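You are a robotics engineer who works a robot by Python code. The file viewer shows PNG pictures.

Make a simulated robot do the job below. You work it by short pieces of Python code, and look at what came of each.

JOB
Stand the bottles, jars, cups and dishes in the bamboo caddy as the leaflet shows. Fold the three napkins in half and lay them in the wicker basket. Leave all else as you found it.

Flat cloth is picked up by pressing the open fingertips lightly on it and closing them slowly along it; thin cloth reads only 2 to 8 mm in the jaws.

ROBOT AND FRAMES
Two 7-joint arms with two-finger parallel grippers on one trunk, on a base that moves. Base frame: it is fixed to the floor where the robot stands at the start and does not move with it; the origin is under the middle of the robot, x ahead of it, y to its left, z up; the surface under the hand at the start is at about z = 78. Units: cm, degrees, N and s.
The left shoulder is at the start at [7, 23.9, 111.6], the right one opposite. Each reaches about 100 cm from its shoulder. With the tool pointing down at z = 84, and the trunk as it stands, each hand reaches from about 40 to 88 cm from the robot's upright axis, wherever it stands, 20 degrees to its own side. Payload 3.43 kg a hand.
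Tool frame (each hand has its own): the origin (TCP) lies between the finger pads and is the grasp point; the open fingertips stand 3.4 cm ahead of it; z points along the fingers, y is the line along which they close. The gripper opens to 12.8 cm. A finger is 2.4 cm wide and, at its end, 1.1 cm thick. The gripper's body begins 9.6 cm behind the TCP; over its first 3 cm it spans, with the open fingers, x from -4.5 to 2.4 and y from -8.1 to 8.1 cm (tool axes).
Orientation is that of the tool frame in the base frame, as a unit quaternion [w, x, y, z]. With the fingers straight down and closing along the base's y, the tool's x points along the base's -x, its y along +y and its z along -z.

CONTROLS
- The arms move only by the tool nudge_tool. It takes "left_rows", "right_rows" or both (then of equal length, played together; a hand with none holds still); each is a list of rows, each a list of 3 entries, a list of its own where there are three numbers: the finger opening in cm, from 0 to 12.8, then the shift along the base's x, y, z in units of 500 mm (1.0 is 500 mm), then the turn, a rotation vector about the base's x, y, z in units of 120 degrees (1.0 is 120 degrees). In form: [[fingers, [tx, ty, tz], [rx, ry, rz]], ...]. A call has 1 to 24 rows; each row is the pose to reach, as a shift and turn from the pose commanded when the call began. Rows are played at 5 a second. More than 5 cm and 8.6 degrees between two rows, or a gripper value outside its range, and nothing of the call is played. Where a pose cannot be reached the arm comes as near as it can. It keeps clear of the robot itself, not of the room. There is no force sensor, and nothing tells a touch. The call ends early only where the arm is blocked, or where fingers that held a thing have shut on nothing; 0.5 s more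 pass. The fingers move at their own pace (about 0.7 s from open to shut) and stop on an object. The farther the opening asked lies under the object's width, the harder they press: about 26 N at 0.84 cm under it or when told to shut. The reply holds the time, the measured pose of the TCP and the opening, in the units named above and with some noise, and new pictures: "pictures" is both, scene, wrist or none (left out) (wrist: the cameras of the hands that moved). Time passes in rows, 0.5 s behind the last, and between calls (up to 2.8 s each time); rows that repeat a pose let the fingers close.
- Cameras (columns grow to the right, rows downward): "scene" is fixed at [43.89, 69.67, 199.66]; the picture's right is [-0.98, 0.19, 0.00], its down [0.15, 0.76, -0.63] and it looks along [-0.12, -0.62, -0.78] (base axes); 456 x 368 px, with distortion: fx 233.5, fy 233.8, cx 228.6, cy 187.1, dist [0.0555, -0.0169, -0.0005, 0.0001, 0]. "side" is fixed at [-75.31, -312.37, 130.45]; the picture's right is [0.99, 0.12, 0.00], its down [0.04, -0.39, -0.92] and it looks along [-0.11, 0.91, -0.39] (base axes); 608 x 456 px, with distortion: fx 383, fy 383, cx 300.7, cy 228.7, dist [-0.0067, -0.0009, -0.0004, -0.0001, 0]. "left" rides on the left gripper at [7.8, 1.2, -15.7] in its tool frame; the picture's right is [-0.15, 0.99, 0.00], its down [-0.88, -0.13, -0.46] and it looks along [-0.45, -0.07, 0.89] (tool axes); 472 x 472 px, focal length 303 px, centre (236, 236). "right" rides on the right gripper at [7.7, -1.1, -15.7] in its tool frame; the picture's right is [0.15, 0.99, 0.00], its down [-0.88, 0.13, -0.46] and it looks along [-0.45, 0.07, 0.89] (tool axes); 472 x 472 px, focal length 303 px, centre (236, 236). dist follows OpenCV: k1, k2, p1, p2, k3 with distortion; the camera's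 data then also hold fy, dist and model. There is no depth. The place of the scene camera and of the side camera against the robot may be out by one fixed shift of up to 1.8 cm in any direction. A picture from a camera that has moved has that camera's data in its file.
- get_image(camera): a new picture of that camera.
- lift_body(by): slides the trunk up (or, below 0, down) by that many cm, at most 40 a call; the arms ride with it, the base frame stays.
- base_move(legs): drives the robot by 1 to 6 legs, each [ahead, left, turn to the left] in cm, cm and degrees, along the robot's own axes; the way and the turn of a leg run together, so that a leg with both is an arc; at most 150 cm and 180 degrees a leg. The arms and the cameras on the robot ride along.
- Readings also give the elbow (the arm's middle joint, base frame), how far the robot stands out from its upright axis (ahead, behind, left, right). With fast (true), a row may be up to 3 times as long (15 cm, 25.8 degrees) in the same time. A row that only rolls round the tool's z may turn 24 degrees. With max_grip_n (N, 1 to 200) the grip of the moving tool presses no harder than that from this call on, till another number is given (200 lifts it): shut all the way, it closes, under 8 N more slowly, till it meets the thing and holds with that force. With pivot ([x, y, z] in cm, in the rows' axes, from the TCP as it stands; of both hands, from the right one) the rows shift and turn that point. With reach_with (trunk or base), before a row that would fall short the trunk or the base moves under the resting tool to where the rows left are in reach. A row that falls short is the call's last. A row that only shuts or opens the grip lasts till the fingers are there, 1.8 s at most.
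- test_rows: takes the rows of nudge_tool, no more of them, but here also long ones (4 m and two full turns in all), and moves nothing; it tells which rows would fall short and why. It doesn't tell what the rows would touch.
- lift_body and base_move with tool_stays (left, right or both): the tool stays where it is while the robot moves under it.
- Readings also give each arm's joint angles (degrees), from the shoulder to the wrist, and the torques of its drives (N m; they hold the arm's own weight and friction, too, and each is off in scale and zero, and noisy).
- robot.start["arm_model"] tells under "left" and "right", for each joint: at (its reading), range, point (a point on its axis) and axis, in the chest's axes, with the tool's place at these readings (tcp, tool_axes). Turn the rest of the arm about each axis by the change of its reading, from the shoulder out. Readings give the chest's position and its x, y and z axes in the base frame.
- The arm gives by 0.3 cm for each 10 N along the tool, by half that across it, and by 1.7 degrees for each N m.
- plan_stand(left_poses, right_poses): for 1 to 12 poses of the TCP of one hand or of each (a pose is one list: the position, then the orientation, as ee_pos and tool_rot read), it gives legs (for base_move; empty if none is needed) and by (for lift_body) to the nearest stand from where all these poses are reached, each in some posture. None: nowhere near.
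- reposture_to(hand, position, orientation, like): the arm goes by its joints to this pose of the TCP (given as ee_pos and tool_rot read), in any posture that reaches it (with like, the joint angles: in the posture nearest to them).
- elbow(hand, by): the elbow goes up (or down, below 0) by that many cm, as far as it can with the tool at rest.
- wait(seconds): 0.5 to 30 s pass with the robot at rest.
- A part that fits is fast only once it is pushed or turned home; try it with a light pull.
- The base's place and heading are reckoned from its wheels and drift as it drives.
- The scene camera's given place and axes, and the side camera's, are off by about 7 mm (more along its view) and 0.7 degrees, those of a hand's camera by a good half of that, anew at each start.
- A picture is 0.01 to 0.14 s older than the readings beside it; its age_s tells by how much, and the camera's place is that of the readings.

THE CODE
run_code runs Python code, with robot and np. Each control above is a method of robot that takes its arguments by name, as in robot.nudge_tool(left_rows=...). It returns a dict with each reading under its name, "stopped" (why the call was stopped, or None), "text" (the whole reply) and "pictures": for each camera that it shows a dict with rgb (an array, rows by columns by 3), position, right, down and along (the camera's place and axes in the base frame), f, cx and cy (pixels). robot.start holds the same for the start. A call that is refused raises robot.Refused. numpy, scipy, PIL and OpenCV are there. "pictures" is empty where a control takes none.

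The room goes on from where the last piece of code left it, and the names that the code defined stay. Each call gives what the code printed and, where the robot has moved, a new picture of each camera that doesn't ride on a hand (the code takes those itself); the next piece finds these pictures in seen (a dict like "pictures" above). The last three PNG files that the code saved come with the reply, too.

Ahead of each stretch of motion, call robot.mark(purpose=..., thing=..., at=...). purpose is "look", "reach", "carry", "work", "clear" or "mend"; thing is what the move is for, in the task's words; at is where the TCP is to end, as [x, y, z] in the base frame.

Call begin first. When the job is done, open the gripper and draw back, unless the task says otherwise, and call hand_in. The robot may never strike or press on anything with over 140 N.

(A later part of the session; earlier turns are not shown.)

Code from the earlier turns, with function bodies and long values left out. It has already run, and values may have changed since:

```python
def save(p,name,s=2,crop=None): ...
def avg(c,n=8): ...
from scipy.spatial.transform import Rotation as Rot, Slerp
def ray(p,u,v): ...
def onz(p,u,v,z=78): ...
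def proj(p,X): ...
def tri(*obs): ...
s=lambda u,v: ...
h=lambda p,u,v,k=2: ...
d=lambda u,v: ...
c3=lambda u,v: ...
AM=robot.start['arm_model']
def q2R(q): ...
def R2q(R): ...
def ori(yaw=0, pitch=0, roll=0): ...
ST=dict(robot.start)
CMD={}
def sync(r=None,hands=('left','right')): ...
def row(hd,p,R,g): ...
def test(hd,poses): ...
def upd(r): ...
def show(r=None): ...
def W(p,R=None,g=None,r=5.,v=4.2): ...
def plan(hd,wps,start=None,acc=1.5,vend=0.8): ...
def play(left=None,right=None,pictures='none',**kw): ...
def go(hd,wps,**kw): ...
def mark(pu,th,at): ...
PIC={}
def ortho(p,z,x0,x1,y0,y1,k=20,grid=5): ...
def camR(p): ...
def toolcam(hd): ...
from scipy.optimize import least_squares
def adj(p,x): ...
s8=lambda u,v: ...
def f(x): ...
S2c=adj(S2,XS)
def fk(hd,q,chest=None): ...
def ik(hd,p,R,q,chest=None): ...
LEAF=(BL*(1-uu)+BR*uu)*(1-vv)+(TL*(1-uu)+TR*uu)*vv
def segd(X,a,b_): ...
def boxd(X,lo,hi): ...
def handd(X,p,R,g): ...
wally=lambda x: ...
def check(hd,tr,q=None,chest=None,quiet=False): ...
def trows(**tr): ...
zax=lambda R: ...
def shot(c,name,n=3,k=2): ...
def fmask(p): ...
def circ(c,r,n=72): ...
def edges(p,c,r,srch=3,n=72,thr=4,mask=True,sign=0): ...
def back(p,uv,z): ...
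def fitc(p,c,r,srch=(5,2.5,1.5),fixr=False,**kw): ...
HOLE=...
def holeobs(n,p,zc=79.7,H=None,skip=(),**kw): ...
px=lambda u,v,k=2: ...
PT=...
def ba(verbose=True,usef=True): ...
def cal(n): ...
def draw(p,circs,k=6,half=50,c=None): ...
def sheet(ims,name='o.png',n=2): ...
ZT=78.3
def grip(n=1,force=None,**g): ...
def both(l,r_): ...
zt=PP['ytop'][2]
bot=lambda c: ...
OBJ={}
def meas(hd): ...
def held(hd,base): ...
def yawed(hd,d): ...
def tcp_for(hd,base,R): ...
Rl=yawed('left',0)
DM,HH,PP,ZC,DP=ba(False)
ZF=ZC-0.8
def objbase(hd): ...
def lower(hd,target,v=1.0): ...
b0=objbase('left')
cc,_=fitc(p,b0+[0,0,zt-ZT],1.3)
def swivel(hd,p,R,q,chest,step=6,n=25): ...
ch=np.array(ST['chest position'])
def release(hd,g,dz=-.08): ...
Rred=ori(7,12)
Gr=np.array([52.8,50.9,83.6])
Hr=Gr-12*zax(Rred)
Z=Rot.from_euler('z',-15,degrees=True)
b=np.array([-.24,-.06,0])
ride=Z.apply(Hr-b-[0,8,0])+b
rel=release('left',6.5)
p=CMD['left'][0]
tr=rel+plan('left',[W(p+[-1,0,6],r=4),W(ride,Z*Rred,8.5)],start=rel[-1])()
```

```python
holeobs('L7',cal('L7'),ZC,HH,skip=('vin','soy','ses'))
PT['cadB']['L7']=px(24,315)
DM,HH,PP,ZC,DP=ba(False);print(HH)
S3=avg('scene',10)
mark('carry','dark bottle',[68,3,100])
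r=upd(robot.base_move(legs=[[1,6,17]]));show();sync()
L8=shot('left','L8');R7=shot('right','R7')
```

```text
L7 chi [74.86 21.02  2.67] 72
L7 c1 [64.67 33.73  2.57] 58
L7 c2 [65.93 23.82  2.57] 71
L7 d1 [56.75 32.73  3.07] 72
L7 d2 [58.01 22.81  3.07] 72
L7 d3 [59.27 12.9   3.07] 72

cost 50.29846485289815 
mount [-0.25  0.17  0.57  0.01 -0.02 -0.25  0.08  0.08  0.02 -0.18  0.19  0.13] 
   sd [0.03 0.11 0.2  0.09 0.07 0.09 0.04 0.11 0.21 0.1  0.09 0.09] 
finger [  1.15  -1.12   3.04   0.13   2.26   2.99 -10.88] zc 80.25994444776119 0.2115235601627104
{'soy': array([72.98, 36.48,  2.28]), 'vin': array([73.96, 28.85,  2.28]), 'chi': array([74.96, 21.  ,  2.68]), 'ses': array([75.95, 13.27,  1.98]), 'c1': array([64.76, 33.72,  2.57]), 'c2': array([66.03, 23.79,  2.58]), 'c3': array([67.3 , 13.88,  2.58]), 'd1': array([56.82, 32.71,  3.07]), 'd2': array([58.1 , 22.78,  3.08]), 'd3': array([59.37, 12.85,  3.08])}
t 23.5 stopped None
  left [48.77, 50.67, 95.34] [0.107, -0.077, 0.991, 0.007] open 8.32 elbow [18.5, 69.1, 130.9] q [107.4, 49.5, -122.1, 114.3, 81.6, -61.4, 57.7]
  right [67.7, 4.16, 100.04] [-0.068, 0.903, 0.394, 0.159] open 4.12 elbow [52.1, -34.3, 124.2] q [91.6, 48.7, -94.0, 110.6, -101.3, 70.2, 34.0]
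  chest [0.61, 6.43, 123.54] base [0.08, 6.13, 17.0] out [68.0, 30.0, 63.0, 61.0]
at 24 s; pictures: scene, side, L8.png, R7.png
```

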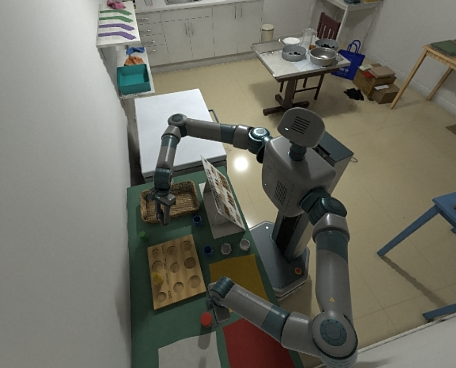

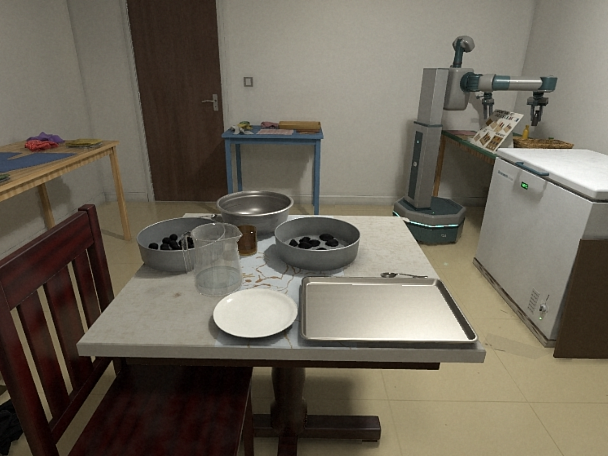

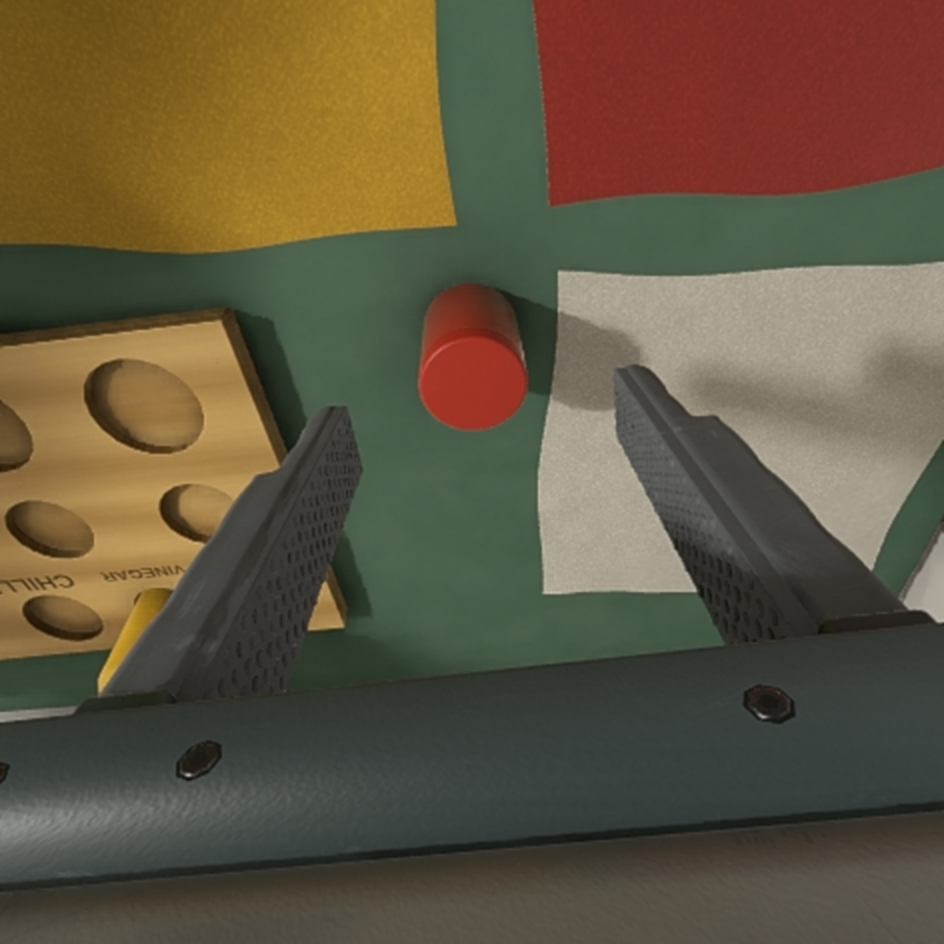

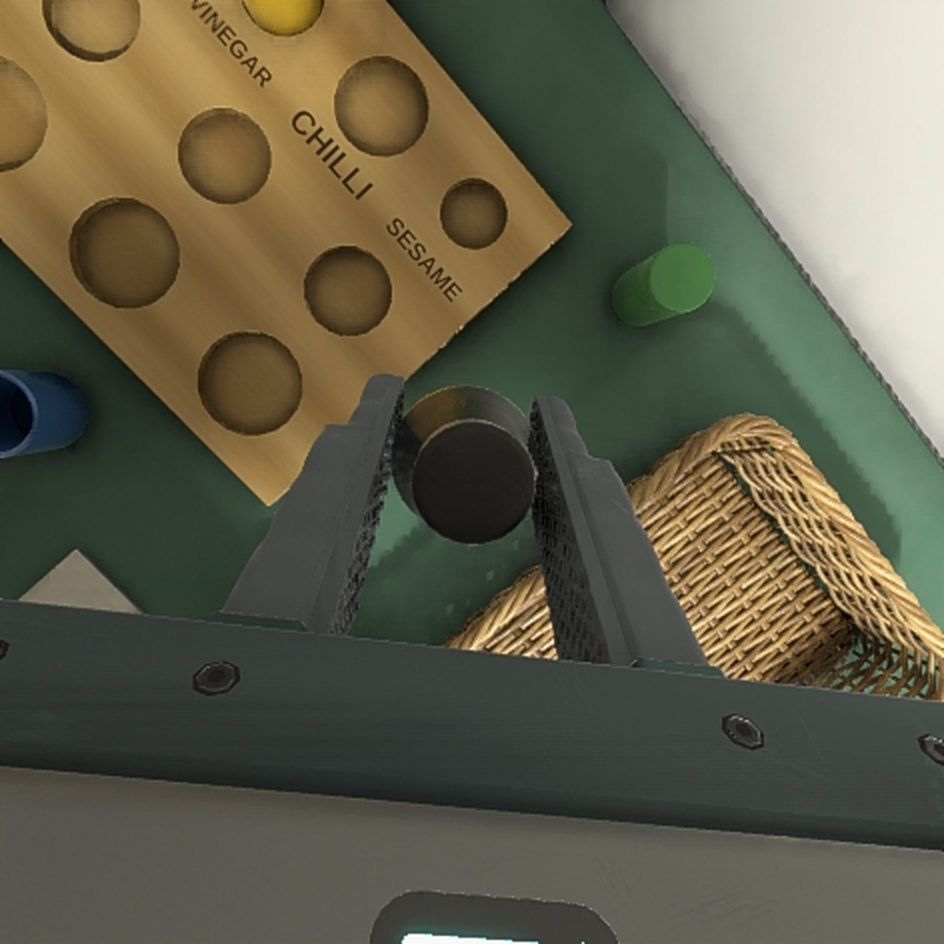

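```python
def holefit(n,skip=(),srch=(8,4,2,1.5)):
    p=cal(n);A=[];B=[]
    for k,hc in HH.items():
        if k in skip:continue
        c,E=fitc(p,(hc[0],hc[1],ZC),hc[2],srch=srch,sign=1,fixr=True)
        if c is not None and len(E)>35: A.append(hc[:2]);B.append(c[:2]);print(' ',n,k,c[:2]-hc[:2],len(E))
    return np.array(A),np.array(B)
def rigid(A,B):
    a,b_=A.mean(0),B.mean(0);Hm=(A-a).T@(B-b_);th=np.arctan2(Hm[0,1]-Hm[1,0],Hm[0,0]+Hm[1,1]);Z=Rot.from_euler('z',th)
    t=np.r_[b_,0]-Z.apply(np.r_[a,0]);print('rigid',np.degrees(th),t,'res',np.abs(Z.apply(np.c_[A,np.zeros(len(A))])[:,:2]+t[:2]-B).max());return Z,t
def bake(Z,t,keep):
    global LEAF,S2c
    def mv(p):
        p['position']=Z.apply(p['position'])+t
        for k in('right','down','along'):p[k]=Z.apply(p[k])
    for n,p in PIC.items():
        if n not in keep: mv(p)
    mv(S2c);LEAF=Z.apply(LEAF)+t
    for k in HH: HH[k]=np.r_[(Z.apply(np.r_[HH[k][:2],0])+t)[:2],HH[k][2]];HOLE[k]=tuple(HH[k])
    for k in PP: PP[k]=Z.apply(PP[k])+t
A1,B1=holefit('R7',skip=('vin',));A2,B2=holefit('L8',skip=('vin',))
Z,t=rigid(np.r_[A1,A2],np.r_[B1,B2])
```

```text
R7 chi [-0.07  0.34] 72
  R7 ses [-0.04  0.36] 72
  R7 c1 [-0.06  0.28] 38
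  R7 c2 [-0.05  0.32] 72
  R7 c3 [-0.03  0.34] 72
  R7 d2 [-0.05  0.32] 72
  R7 d3 [-0.04  0.33] 57
  L8 chi [-0.01  0.22] 40
  L8 c2 [-0.05  0.2 ] 63
  L8 d1 [-0.06  0.19] 72
rigid 0.08721160735726824 [-0.01  0.19  0.  ] res 0.08814490844169498
at 24 s; pictures: none, as the robot has not moved
```

```python
bake(Z,t,('R7','L8'))
holeobs('R7',cal('R7'),ZC,HH,skip=('vin',));holeobs('L8',cal('L8'),ZC,HH,skip=('vin',))
PT['cadC']['R7']=px(572,224);PT['cadB']['R7']=px(269,504);PT['gtop']['R7']=px(682,277)
PT['yc1']['L8']=px(456,225);PT['rc']['L8']=px(551,206);PT['wc']['L8']=px(558,270);PT['cadD']['L8']=px(342,629)
PT['rtop']={'L0':px(574,513),'L1':px(551,430),'L8':px(473,383)}
DM,HH,PP,ZC,DP=ba(False);print(HH,PP)
p=cal('L8');cr,_=fitc(p,PP['rtop'],2.4);print('red',cr)
cg,_=fitc(cal('R7'),PP['gtop'],1.7);print('green',cg)
print('wall/table edge',onz(*h(p,905,595),78.3),onz(*h(p,941,520),78.3),onz(*h(cal('R7'),605,5),78.3),onz(*h(cal('R7'),940,470),78.3))
sheet([draw(p,[((*cr[:2],PP['rtop'][2]),cr[2]),((*cr[:2],ZT),cr[2])]),draw(cal('R7'),[((*cg[:2],PP['gtop'][2]),cg[2]),((*cg[:2],ZT),cg[2])])])
```

```text
R7 chi [74.9  21.34  2.68] 72
R7 ses [75.91 13.62  1.98] 72
R7 c1 [64.71 34.02  2.59] 37
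R7 c2 [65.98 24.11  2.58] 72
R7 c3 [67.27 14.22  2.57] 72
R7 d1 [56.81 32.97  3.05] 29
R7 d2 [58.05 23.1   3.08] 72
R7 d3 [59.33 13.19  3.08] 57
L8 chi [74.94 21.2   2.65] 40
L8 c2 [65.98 24.    2.57] 64
L8 d1 [56.76 32.9   3.07] 72

cost 69.39011634684537 
mount [-0.25  0.19  0.58  0.04 -0.02 -0.26  0.09  0.1   0.03 -0.15  0.19  0.12] 
   sd [0.03 0.09 0.19 0.08 0.07 0.08 0.03 0.09 0.19 0.09 0.08 0.08] 
finger [  1.14  -1.12   3.02   0.12   2.26   2.98 -10.89] zc 80.2637450273131 0.18981725981146644
{'soy': array([72.89, 36.77,  2.28]), 'vin': array([73.89, 29.15,  2.28]), 'chi': array([74.91, 21.31,  2.67]), 'ses': array([75.91, 13.58,  1.98]), 'c1': array([64.69, 33.99,  2.57]), 'c2': array([65.98, 24.08,  2.58]), 'c3': array([67.26, 14.17,  2.58]), 'd1': array([56.76, 32.97,  3.07]), 'd2': array([58.05, 23.05,  3.08]), 'd3': array([59.34, 13.14,  3.08])} {'cadA': array([51.53, 38.35, 80.25]), 'cadB': array([55.7 ,  6.63, 80.21]), 'cadC': array([80.37,  9.87, 80.28]), 'ytop': array([69.83,  2.94, 89.99]), 'gtop': array([82.15,  3.88, 85.22]), 'yc1': array([47.22, 49.98, 79.1 ]), 'yc2': array([48.61, 25.25, 78.7 ]), 'rc': array([46.17, 54.3 , 79.63]), 'wc': array([49.46, 55.16, 78.94]), 'tabR': array([ 28.1 , -43.97,  78.28]), 'lfBR': array([ 28.74, -32.18,  79.01]), 'dtop': array([ 48.48, -36.09,  89.96]), 'cadD': array([76.33, 41.55, 80.3 ]), 'rtop': array([52.45, 50.73, 84.75])}
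red [52.61 50.71  2.45]
green [82.15  3.83  1.75]
wall/table edge [75.75 85.82 78.3 ] [67.5  84.49 78.3 ] [89.7  19.32 78.3 ] [ 93.14 -17.55  78.3 ]
at 24 s; pictures: o.png
```

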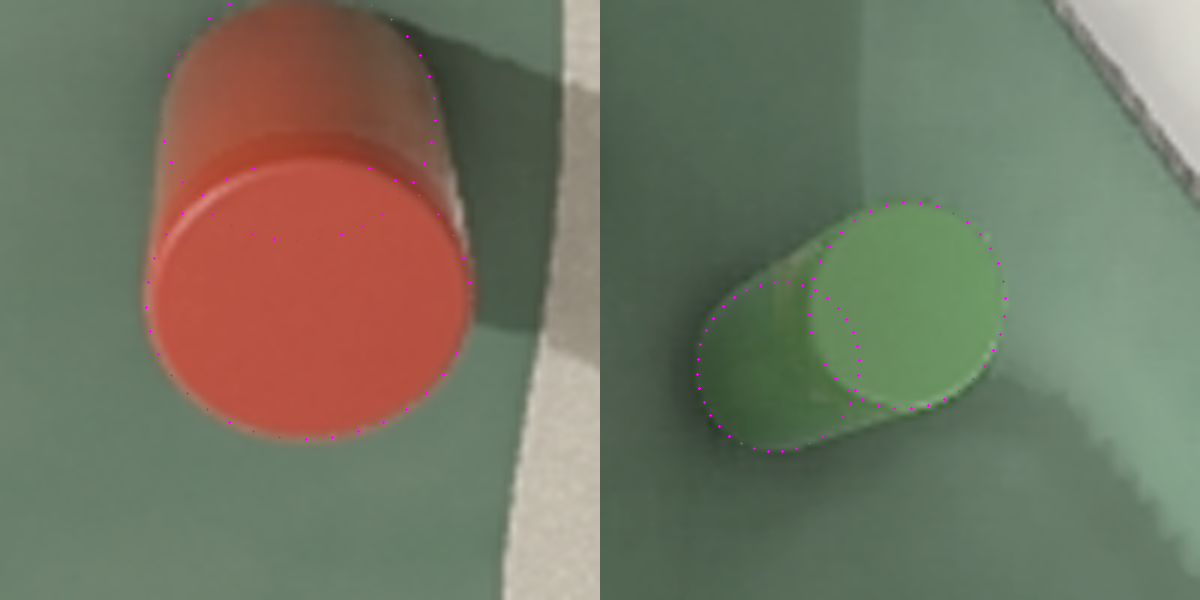

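```python
ZF=ZC-.85
Rr=yawed('right',-18);T=tcp_for('right',(*HH['soy'][:2],ZC+1.0),Rr);print(T)
Rred=ori(7,12);Gr=np.array([52.75,50.72,83.7])
tr=both([W(Gr-7*zax(Rred),Rred,r=3),W(Gr,g=7.2,v=2)],[W((68,24,100),r=8),W((T[0],T[1],98.5),Rr,r=4),W(T,v=2.5)])
check('left',tr['left']);check('right',tr['right']);trows(**tr)
mark('carry','dark bottle',T)
play(**tr)
L9=shot('left','L9');R8=shot('right','R8')
```

```text
[72.9  36.58 87.88]
left 13 rows; leaflet-hand 31.4 leaflet-arm 33.8 wall-elbow 5.0 ikerr 0.02 q [  94.   42. -124.  101.   76.  -51.   55.] elbow [ 24.  67. 124.]
right 13 rows; leaflet-hand 16.8 leaflet-arm 6.2 wall-elbow 77.5 ikerr 0.00 q [ 80.   1. -94.  51. -98.  61.   7.] elbow [ 54.  -0. 116.]
every row is in reach
left at [52.8, 50.68, 83.66] err [ 0.05 -0.04 -0.04] 0.3 open 7.12 elbow [23.91, 66.7, 124.3] chest z 123.39 t 27.8
right at [73.0, 36.41, 87.81] err [ 0.1  -0.17 -0.07] 0.2 open 4.12 elbow [53.9, -1.0, 115.8] chest z 123.39 t 27.8
at 28 s; pictures: scene, side, L9.png, R8.png
```

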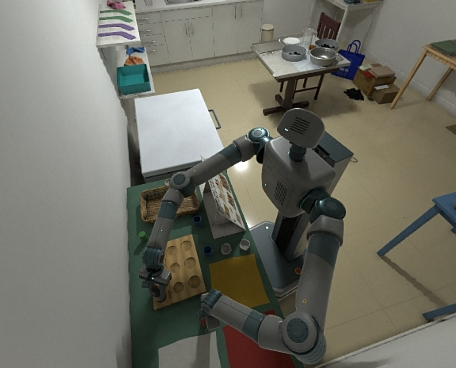

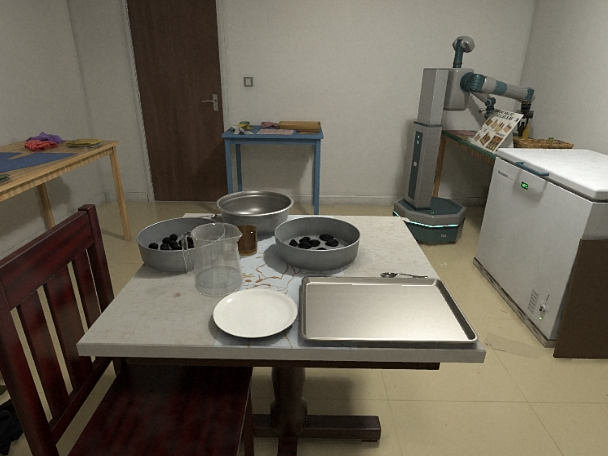

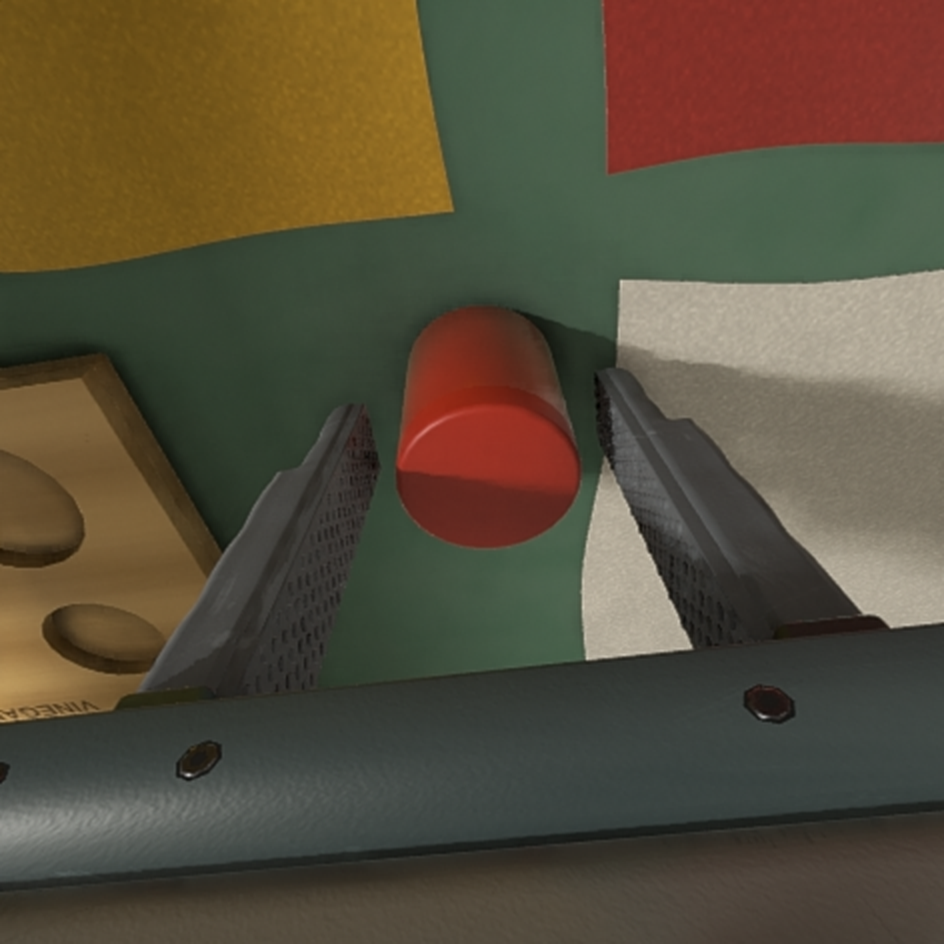

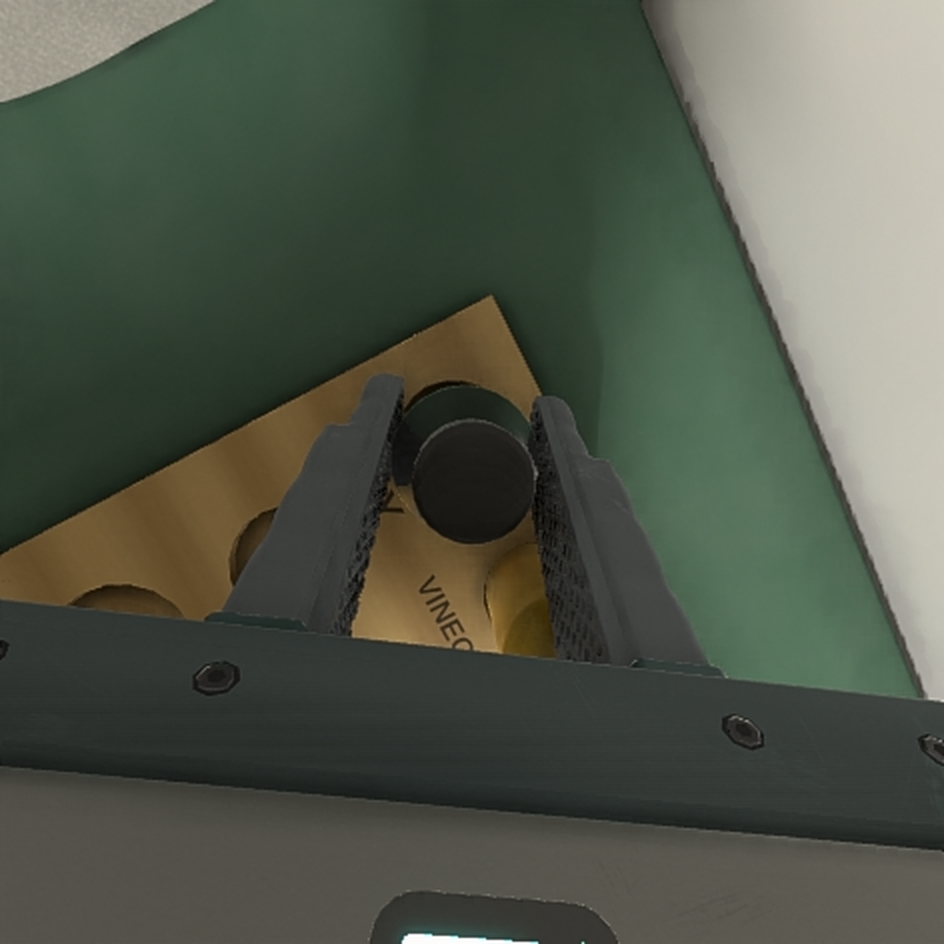

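```python
p=cal('R8');b0=objbase('right');print('base',b0,'corner',onz(*h(p,492,295),ZC),PP['cadD'])
cc,_=fitc(p,b0+[0,0,zt-ZT],1.28,srch=(3,2));print('cap',cc)
pl=cal('L9')
for z in(84.3,84.5,84.7): print(z,fitc(pl,(52.75,50.72,z),2.45,srch=(4,2))[0],fitc(cal('L8'),(52.75,50.72,z),2.45,srch=(4,2))[0])
print('corners',tri(h(pl,453,211),h(cal('L8'),456,225),h(cal('L1'),527,341)),tri(h(pl,609,174),h(cal('L8'),551,206),h(cal('L1'),583,321)),tri(h(pl,620,280),h(cal('L8'),558,270),h(cal('L1'),596,360)))
sheet([draw(p,[(b0,2.05),((*HH['soy'][:2],ZC),HH['soy'][2]),(PP['cadD'],.05)],half=70,k=7),draw(pl,[((52.75,50.72,84.5),2.45),((52.75,50.72,ZT),2.45)],half=70,k=7,c=(240,215))])
```

```text
base [73.02 36.59 81.19] corner [76.35 41.54 80.26] [76.33 41.55 80.3 ]
cap [72.99 36.67  1.29]
84.3 [53.   50.75  2.5 ] [52.88 50.73  2.5 ]
84.5 [52.83 50.74  2.46] [52.76 50.72  2.48]
84.7 [52.67 50.73  2.42] [52.64 50.71  2.46]
corners (array([47.52, 50.01, 78.16]), [0.03, 0.0, 0.03]) (array([46.58, 54.52, 78.22]), [0.06, 0.04, 0.08]) (array([49.78, 55.29, 78.13]), [0.04, 0.07, 0.04])
at 28 s; pictures: o.png
```

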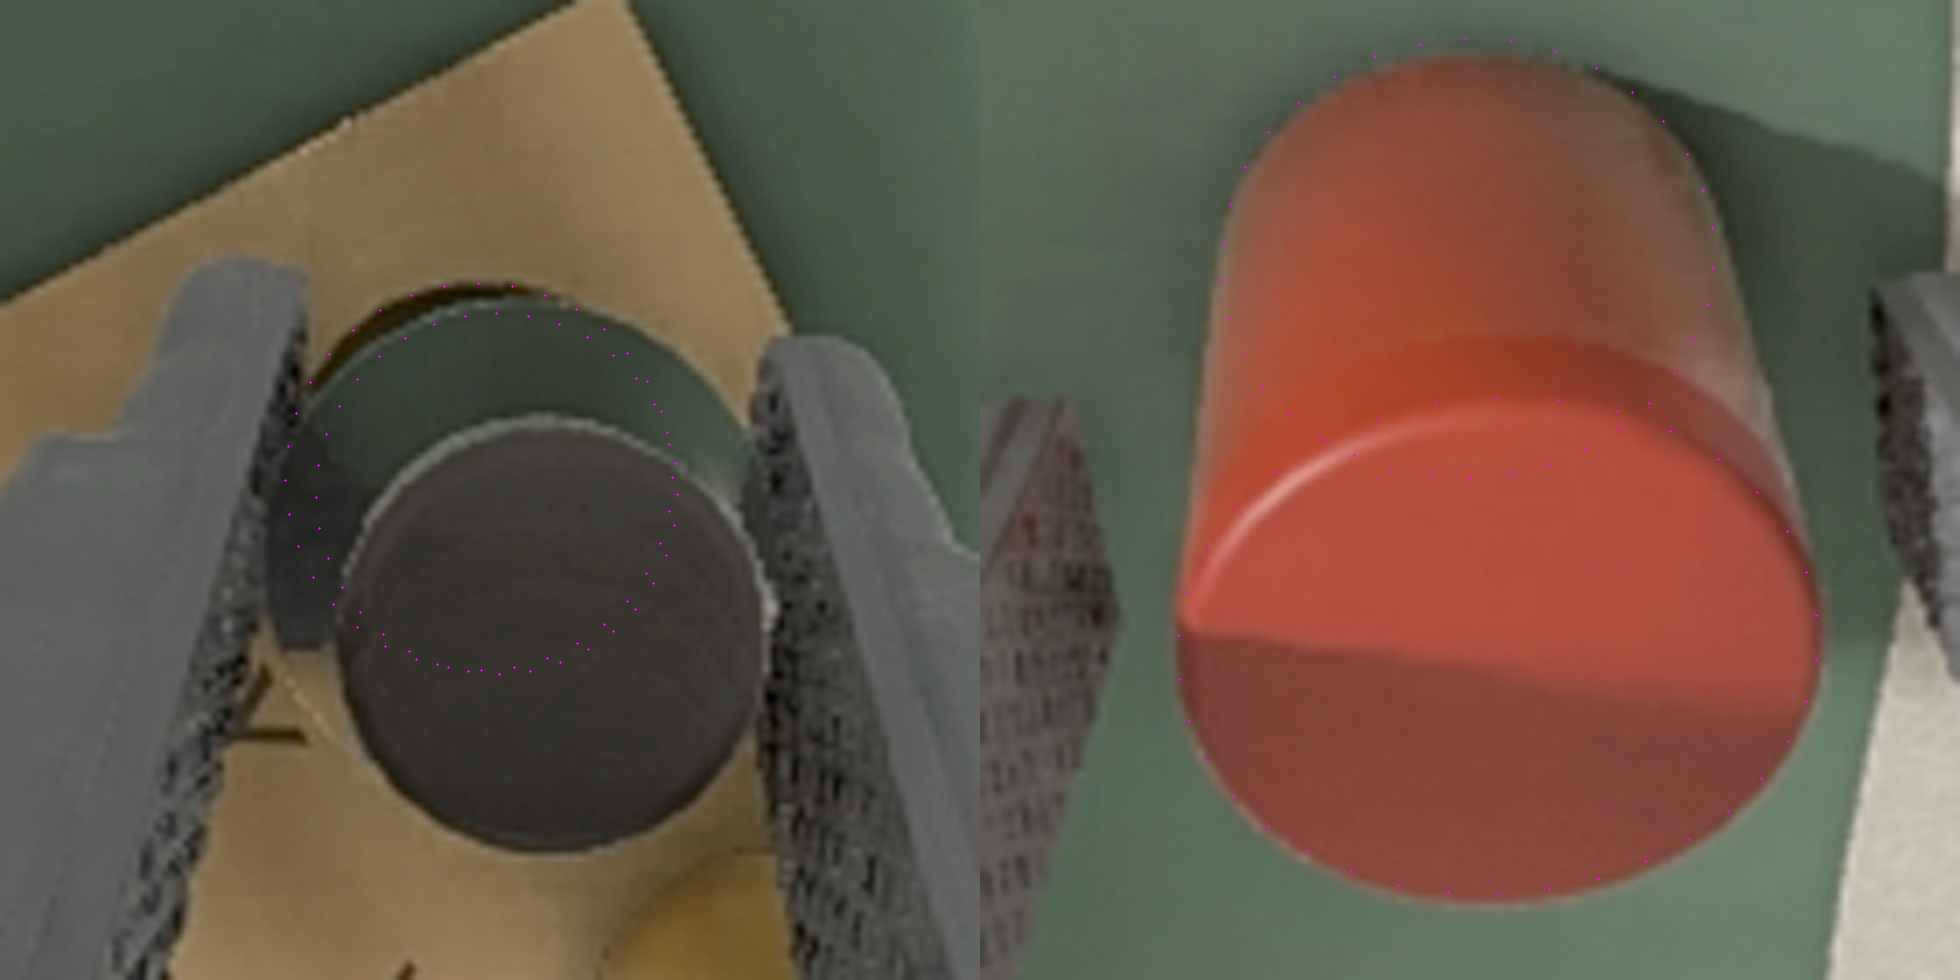

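```python
ZF=ZT+1.12
def lowtr(hd,target,v=1.0):
    sync(hands=[hd]);d=np.array(target)-objbase(hd);p=CMD[hd][0];print('shift',d)
    return plan(hd,[W(p+[d[0],d[1],-.35],v=v,r=.3),W(p+d,v=v)])()
trr=lowtr('right',(HH['soy'][0]+.02,HH['soy'][1]-.05,ZF))
mark('carry','dark bottle',trr[-1][0])
pl_,Rl_,_=CMD['left']
play(right=trr,left=[(pl_,Rl_,0)]*(len(trr)+3),max_grip_n=18)
print(objbase('right'))
shot('right','R9',k=0);shot('left','L10',k=0);p=cal('R9');b0=objbase('right')
cc,_=fitc(p,b0+[0,0,zt-ZT],1.28,srch=(3,2));print('cap',cc)
cr=fitc(cal('L10'),(52.75,50.72,84.6),2.45,srch=(4,2))[0];print(cr,ST['left_opening'])
sheet([draw(p,[(b0+[0,0,zt-ZT],1.28),((*HH['soy'][:2],ZC),HH['soy'][2]),(PP['cadD'],.05)],half=70,k=4,c=(236,215)),draw(cal('L10'),[((*cr[:2],84.6),2.45),((*cr[:2],78.05),2.45)],half=70,k=4,c=(240,215))])
```

```text
shift [-0.11  0.13 -1.77]
left at [52.75, 50.69, 83.67] err [ 0.   -0.03 -0.03] 0.2 open 4.94 elbow [23.8, 66.7, 124.3] chest z 123.39 t 29.3
right at [72.86, 36.53, 86.09] err [-0.03 -0.01  0.05] 0.0 open 4.12 elbow [53.6, -0.6, 114.8] chest z 123.39 t 29.3
[72.88 36.71 79.47]
cap [72.87 36.79  1.29]
[52.75 50.7   2.45] 4.94
at 29 s; pictures: scene, side, o.png
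```

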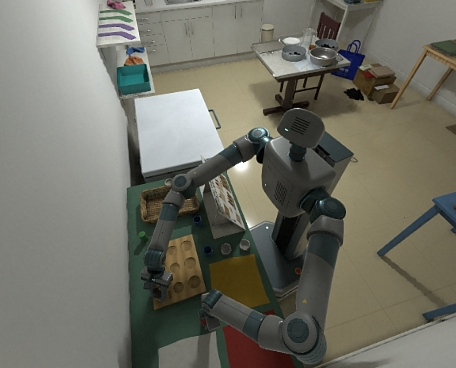

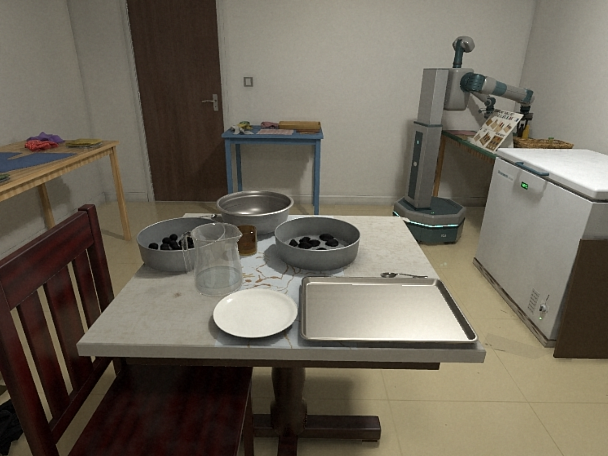

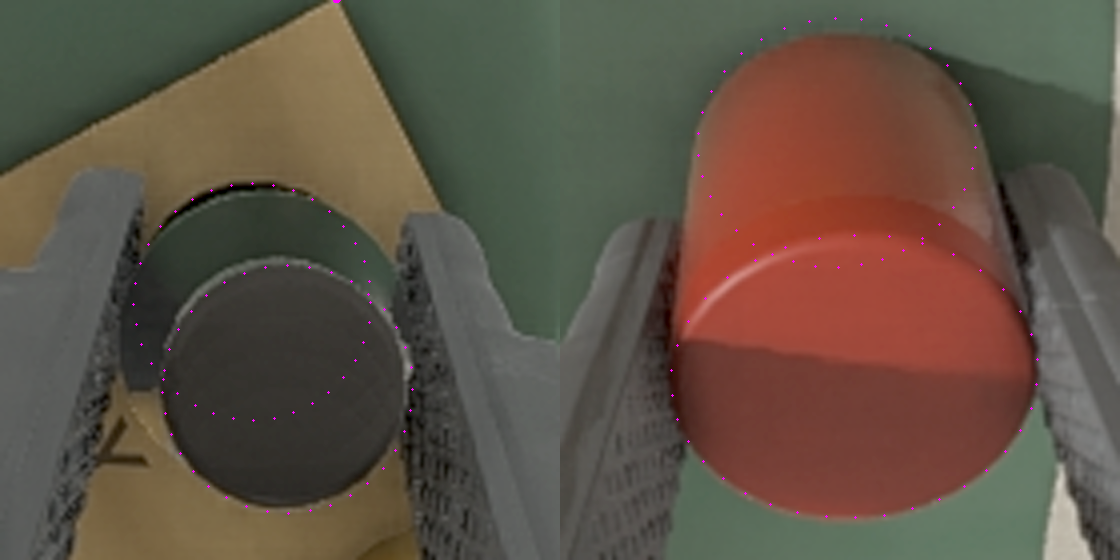

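```python
held('left',(52.8,50.71,ZT))
rel=release('right',5.7);p=CMD['right'][0];Rg=ori(7,10);Gg=np.array([82.15,3.85,84.2])
tr=rel+plan('right',[W(p+[-.3,0,11.5],r=3),W((74,20,100),ori(-60,-3),7,r=8),W(Gg-9*zax(Rg),Rg,r=4),W(Gg,g=6,v=2.5)],start=rel[-1])()
check('right',tr);trows(right=tr)
print(np.array([np.r_[x[0],(x[0]+x[1].apply([10.5,0,-16]))] for x in tr])[::2])
```

```text
in hand [1.05 0.01 5.27]
right 26 rows; leaflet-hand 26.1 leaflet-arm 5.2 wall-elbow 77.2 ikerr 0.02 q [  80.   29.  -98.   64. -100.   68. -131.] elbow [ 56. -21. 116.]
every row is in reach
[[ 72.89  36.54  85.96  74.9   40.44 104.59]
 [ 72.86  36.54  87.47  74.86  40.44 106.09]
 [ 72.67  36.54  94.46  74.68  40.44 113.09]
 [ 72.87  33.28  98.03  73.95  38.62 116.37]
 [ 73.22  29.17  98.64  72.76  35.99 116.51]
 [ 73.57  25.06  99.25  71.27  32.9  116.55]
 [ 74.08  21.    99.56  69.59  29.18 116.27]
 [ 75.14  17.2   98.79  68.07  24.58 114.96]
 [ 76.58  13.61  97.29  67.05  19.22 112.91]
 [ 78.02  10.03  95.77  66.62  13.33 110.78]
 [ 79.47   6.46  94.25  66.87   7.08 108.64]
 [ 81.01   3.78  90.58  67.99   2.24 104.52]
 [ 81.89   3.82  85.68  68.87   2.22  99.62]]
at 29 s; pictures: scene, side
```

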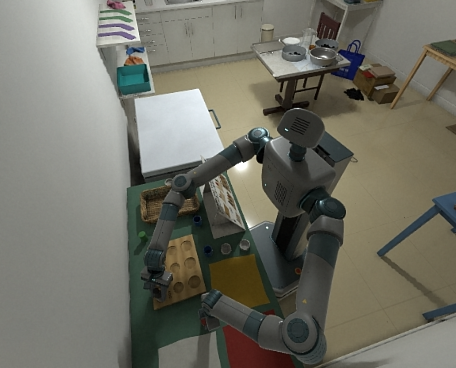

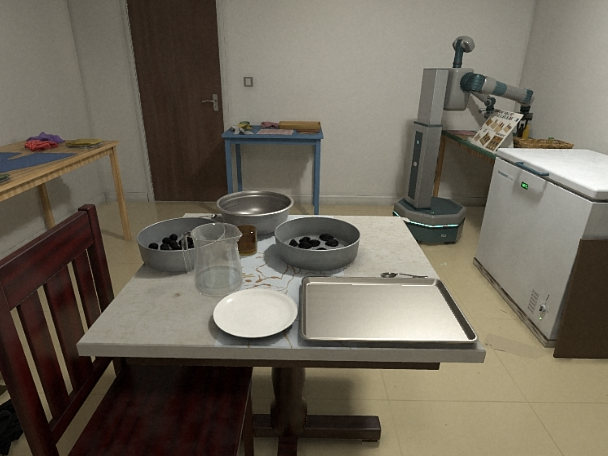

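```python
mark('clear','dark bottle',tr[4][0]);play(right=tr[:2])
mark('reach','green jar',Gg);play(right=tr[2:])
shot('right','R10',k=0)
cg0=fitc(cal('R10'),(82.15,3.85,85.2),1.75,srch=(6,3,2))[0];print(cg0)
sheet([draw(cal('R10'),[((*cg0[:2],85.2),1.75),((*cg0[:2],78.3),1.75)],half=100,k=4,c=(236,215))],n=1)
```

```text
right at [72.83, 36.56, 85.99] err [-0.06  0.02  0.03] 0.0 open 5.71 elbow [53.5, -0.5, 114.8] chest z 123.39 t 30.3
right at [82.06, 3.72, 84.26] err [-0.09 -0.13  0.06] 0.5 open 6.12 elbow [55.8, -21.1, 116.8] chest z 123.87 t 36.0
[82.16  3.77  1.78]
at 36 s; pictures: scene, side, o.png
```

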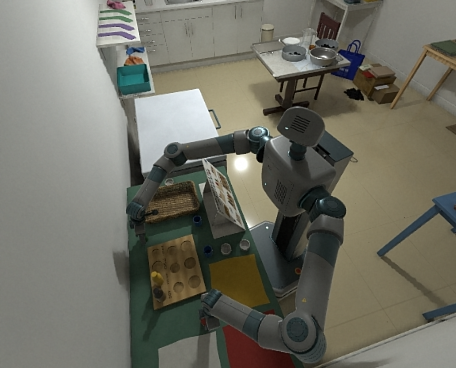

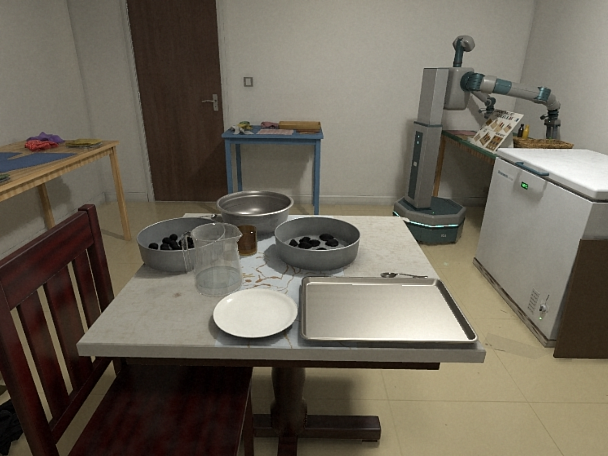

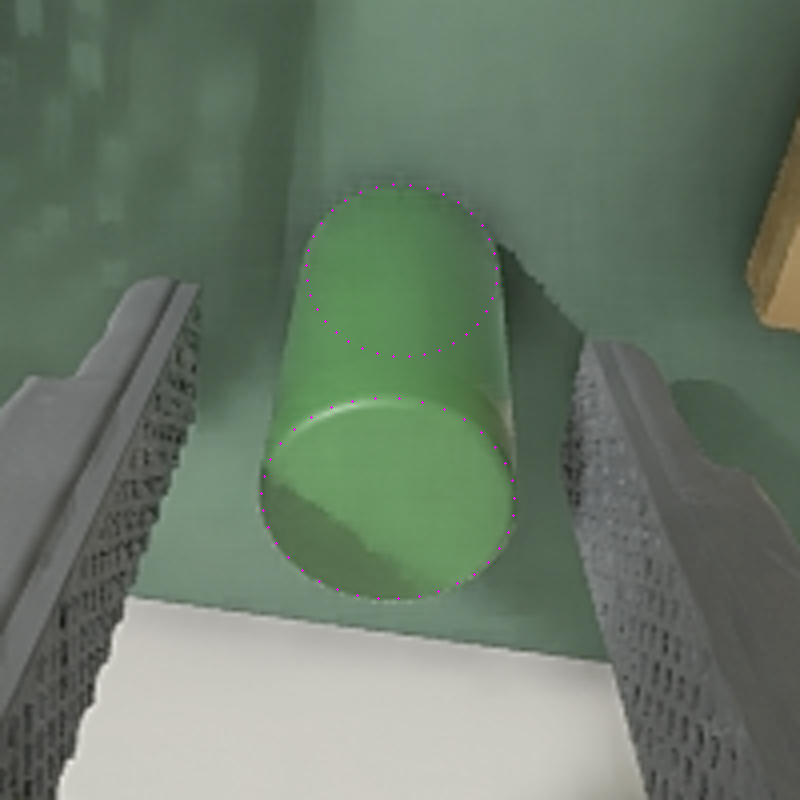

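```python
N=[20]
def snap(hd,k=0):
    N[0]+=1;n=hd[0].upper()+str(N[0]);shot(hd,n,k=k);return n
def grasp(hd,c,ztop,r,thing,force=18,sign=0,srch=(5,3,1.5)):
    mark('work',thing,CMD[hd][0]);grip(force=force,**{hd:0})
    n=snap(hd);cc,E=fitc(cal(n),(c[0],c[1],ztop),r,srch=srch,sign=sign);print(n,'held at',cc,len(E))
    held(hd,(cc[0],cc[1],ZT));sync(hands=[hd]);CMD[hd][2]=0;return cc
def hovercheck(hd,hole,ht,r,skip=(),sign=0):
    n=snap(hd,2);p=cal(n);b0=objbase(hd);A,B=holefit(n,skip=tuple(skip)+(hole,),srch=(4,2,1.5))
    off=np.median(B-A,0) if len(A) else np.zeros(2)
    cc,_=fitc(p,b0+[0,0,ht],r,srch=(4,2,1.5),sign=sign);print('base',b0,'top',cc,'hole',HH[hole],'holes seen off',off)
    sheet([draw(p,[(b0+[0,0,ht],r),(b0,r),((*(HH[hole][:2]+off),ZC),HH[hole][2])],half=80,k=5,c=(236,215))],n=1)
    return np.r_[HH[hole][:2]+off,ZF]
grasp('right',cg0,85.2,1.78,'green jar')
Rr=yawed('right',0);T=tcp_for('right',(*HH['ses'][:2],ZC+1.0),Rr);p=CMD['right'][0]
tr=plan('right',[W(p+[0,0,5.5],r=3),W(T+[0,0,2.5],r=2),W(T,v=2)])();check('right',tr)
mark('carry','green jar',T);play(right=tr)
tg=hovercheck('right','ses',85.2-ZT,1.78,skip=('soy','vin'))
print(ST['left_ee_pos'])
```

```text
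right at [82.1, 3.86, 84.22] err [-0.05  0.01  0.02] 0.4 open 3.51 elbow [55.8, -21.0, 116.7] chest z 123.87 t 37.7
R21 held at [82.16  3.84  1.78] 38
in hand [ 0.94 -0.01  5.85]
right 7 rows; leaflet-hand 22.8 leaflet-arm 7.2 wall-elbow 93.7 ikerr 0.01 q [  82.   23.  -98.   73. -102.   73. -116.] elbow [ 57. -16. 118.]
right at [75.84, 13.61, 87.23] err [-0.01  0.01  0.05] 0.2 open 3.51 elbow [56.4, -16.4, 118.2] chest z 123.87 t 39.6
  R22 chi [-0.03 -0.15] 62
  R22 c2 [ 0.   -0.15] 51
  R22 c3 [-0.   -0.14] 61
base [75.9  13.58 81.31] top [75.96 13.59  1.72] hole [75.91 13.58  1.98] holes seen off [-0.   -0.15]
[52.79, 50.64, 83.67]
at 40 s; pictures: scene, side, R22.png, o.png
```

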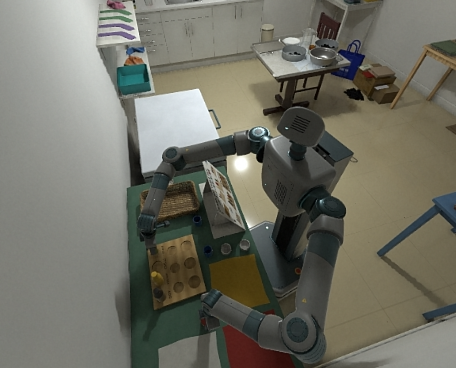

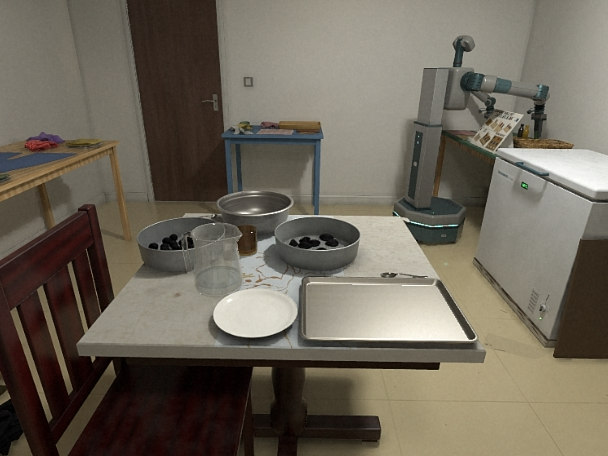

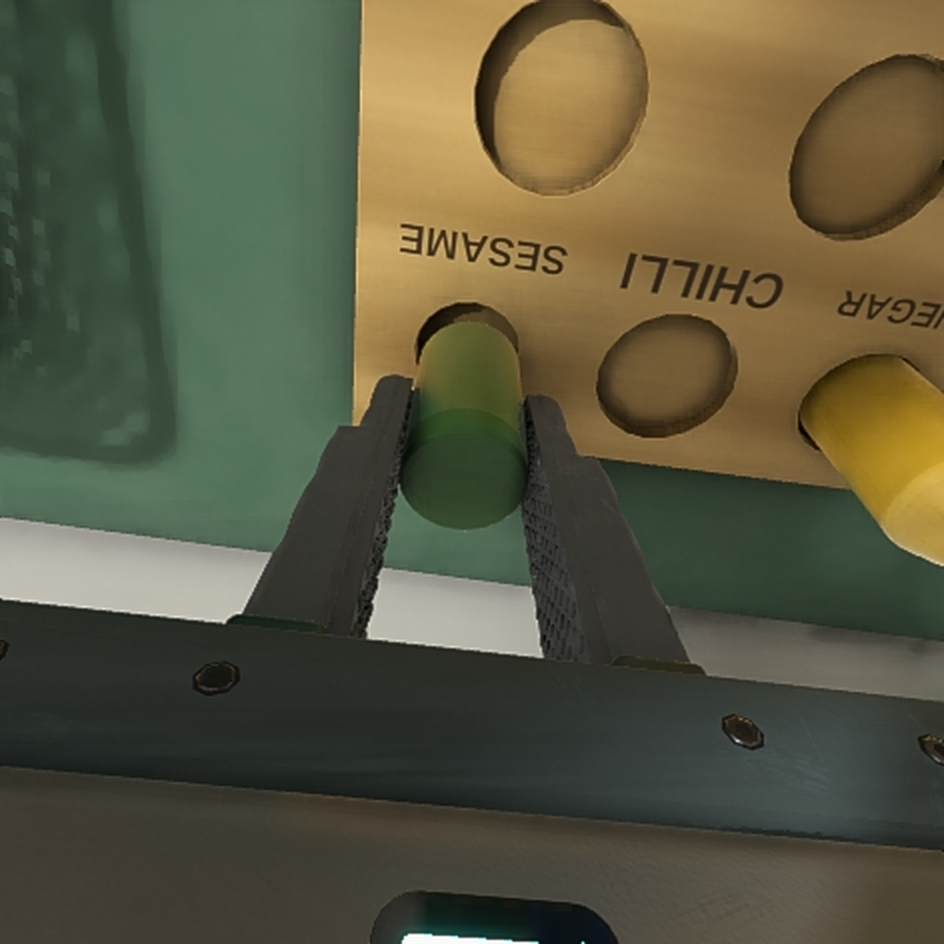

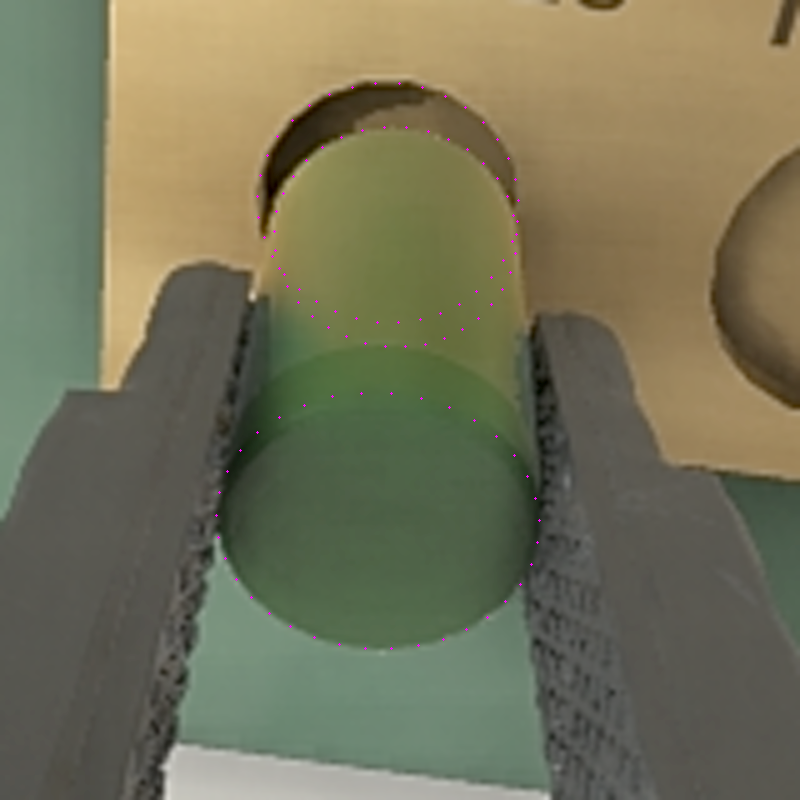

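```python
trr=lowtr('right',tg);mark('carry','green jar',trr[-1][0]);play(right=trr);print(objbase('right'))
n=snap('right');p=cal(n);b0=objbase('right')
im0=draw(p,[(b0+[0,0,85.2-ZT],1.78),((*tg[:2],ZC),HH['ses'][2])],half=75,k=4,c=(236,215))
def multifit(names,c,r,srch=(5,2.5,1.5),sign=-1,**kw):
    x=np.r_[c,r].astype(float)
    for s_ in srch:
        Es=[(cal(n),edges(cal(n),x[:3],x[3],s_,sign=sign,**kw)) for n in names];Es=[(p,E) for p,E in Es if len(E)>10]
        def f(y):
            o=[]
            for p,E in Es:
                X,sc=back(p,E,y[2]);o.append((np.linalg.norm(X[:,:2]-y[:2],axis=1)-y[3])/sc)
            return np.r_[np.concatenate(o),(y[2]-c[2])*1]
        x=least_squares(f,x,loss='cauchy',f_scale=.5).x
    print(x,[len(E) for p,E in Es]);return x
print('cup2',tri(h(cal('L1'),122,422),h(cal('L7'),117,45)))
print('dish3',tri(h(cal('R3'),818,298),h(cal('R6'),646,512)))
print('dishN',tri(h(cal('R2'),1312,236,3),h(cal('L1'),12,113)),onz(*h(cal('L1'),89,282),80.9))
print('cup1',tri(h(cal('R1'),506,-5),h(cal('R6'),-3,372)))
print('cup3',tri(h(cal('R3'),233,382),h(cal('R2'),152,272,3)))
print('freezer',tri(h(cal('R6'),895,380),(S2c,*s8(178,192))))
sheet([im0],n=1)
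```

```text
shift [ 0.01 -0.14 -1.89]
right at [75.86, 13.48, 85.29] err [ 0.01  0.01 -0.05] 0.2 open 3.51 elbow [56.3, -16.2, 117.1] chest z 123.87 t 40.5
[75.93 13.44 79.37]
cup2 (array([47.86, 19.34, 83.69]), [0.01, 0.01])
dish3 (array([ 67.06, -34.28,  80.76]), [0.21, 0.21])
dishN (array([27.61, 18.98, 80.93]), [0.02, 0.02]) [38.18 19.4  80.9 ]
cup1 (array([52.02, -0.7 , 83.78]), [0.35, 0.35])
cup3 (array([ 37.36, -37.4 ,  83.33]), [0.06, 0.06])
freezer (array([ 81.7 , -39.08,  86.44]), [1.31, 1.31])
at 41 s; pictures: scene, side, o.png
```

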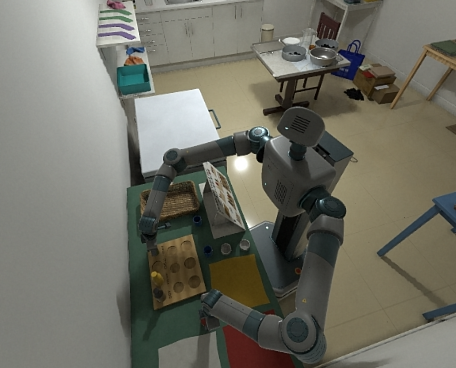

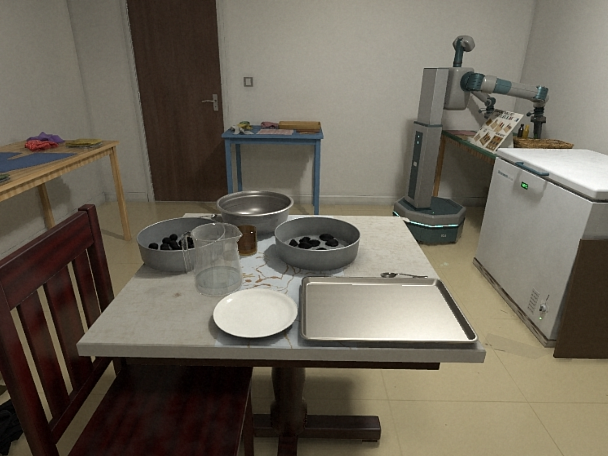

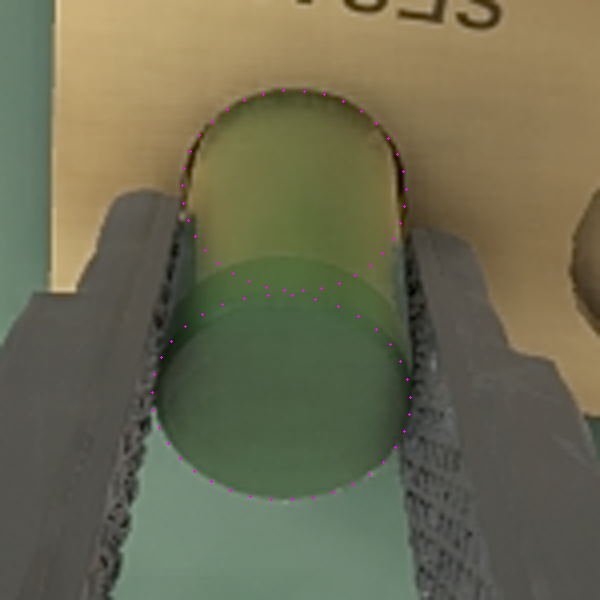

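```python
cup2=multifit(['L1','L7'],(47.86,19.34,83.6),2.38,srch=(2.5,1.5))
cup3=multifit(['R3','R2'],(37.36,-37.4,83.5),2.38,srch=(2.5,1.5))
cup1=multifit(['R1','R6'],(51.7,-.6,83.5),2.38,srch=(4,2.5,1.5))
def handpts(p,R,g):
    B=[(x,y,z) for x in(-4.5,3.5) for y in(-8.1,-4,0,4,8.1) for z in(-9.6,-15)]+[(x,y,z) for x in(7,10.5) for y in(-3.5,3.5) for z in(-14,-19)]+[(0,s_*(g/2+1.7),z) for s_ in(-1,1) for z in(3.4,-3)]+[(6*np.cos(a),6*np.sin(a),z) for a in np.arange(8)*np.pi/4 for z in(-19,-27)]
    return p+R.apply(B)
def apart(tr):
    n=max(map(len,tr.values()));g=lambda hd,i:tr[hd][min(i,len(tr[hd])-1)] if hd in tr else CMD[hd]
    d=[min(handd(handpts(*g('left',i)),*g('right',i)),handd(handpts(*g('right',i)),*g('left',i))) for i in range(n)];print('hands apart min %.1f at row %d'%(min(d),np.argmin(d)))
rel=release('right',5.2);p=CMD['right'][0];Rc1=ori(7,-18);Gc1=np.array([*cup1[:2],83.3]);Hc1=Gc1-9*zax(Rc1)
trr=rel+plan('right',[W(p+[-1,0,7.5],r=4),W((62,2,94),ori(7,-12),r=6),W(Hc1,Rc1,8)],start=rel[-1])()
sync(hands=['left']);CMD['left'][2]=0
Rl=yawed('left',0);T=tcp_for('left',(*HH['chi'][:2],ZC+1.0),Rl);pl_=CMD['left'][0]
trl=[tuple(CMD['left'])]*3+plan('left',[W(pl_+[0,0,6],r=4),W((63,24,90),r=8,v=3.6),W((T[0],T[1],89),r=2,v=3),W(T,v=2)])()
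tr=dict(left=trl,right=trr);q=check('right',trr);check('right',plan('right',[W(Gc1)],start=trr[-1])(),q);check('left',trl);apart(tr);trows(**tr)
```

```text
[48.   19.08 83.52  2.41] [72, 46]
[ 37.42 -37.57  83.42   2.42] [31, 59]
[51.67 -0.71 83.84  2.4 ] [24, 30]
right 12 rows; leaflet-hand 8.8 leaflet-arm 7.1 wall-elbow 93.5 ikerr 0.02 q [  83.   45.  -95.  108.  -81.   87. -108.] elbow [ 53. -32. 120.]
right 4 rows; leaflet-hand 6.6 leaflet-arm 4.9 wall-elbow 99.0 ikerr 0.00 q [  76.   44.  -99.  108.  -89.   80. -107.] elbow [ 53. -32. 115.]
left 18 rows; leaflet-hand 14.1 leaflet-arm 19.0 wall-elbow 7.6 ikerr 0.00 q [  86.   -5. -111.   50.   92.  -63.   47.] elbow [ 42.  37. 120.]
hands apart min 5.4 at row 14
every row is in reach
at 41 s; pictures: scene, side
```

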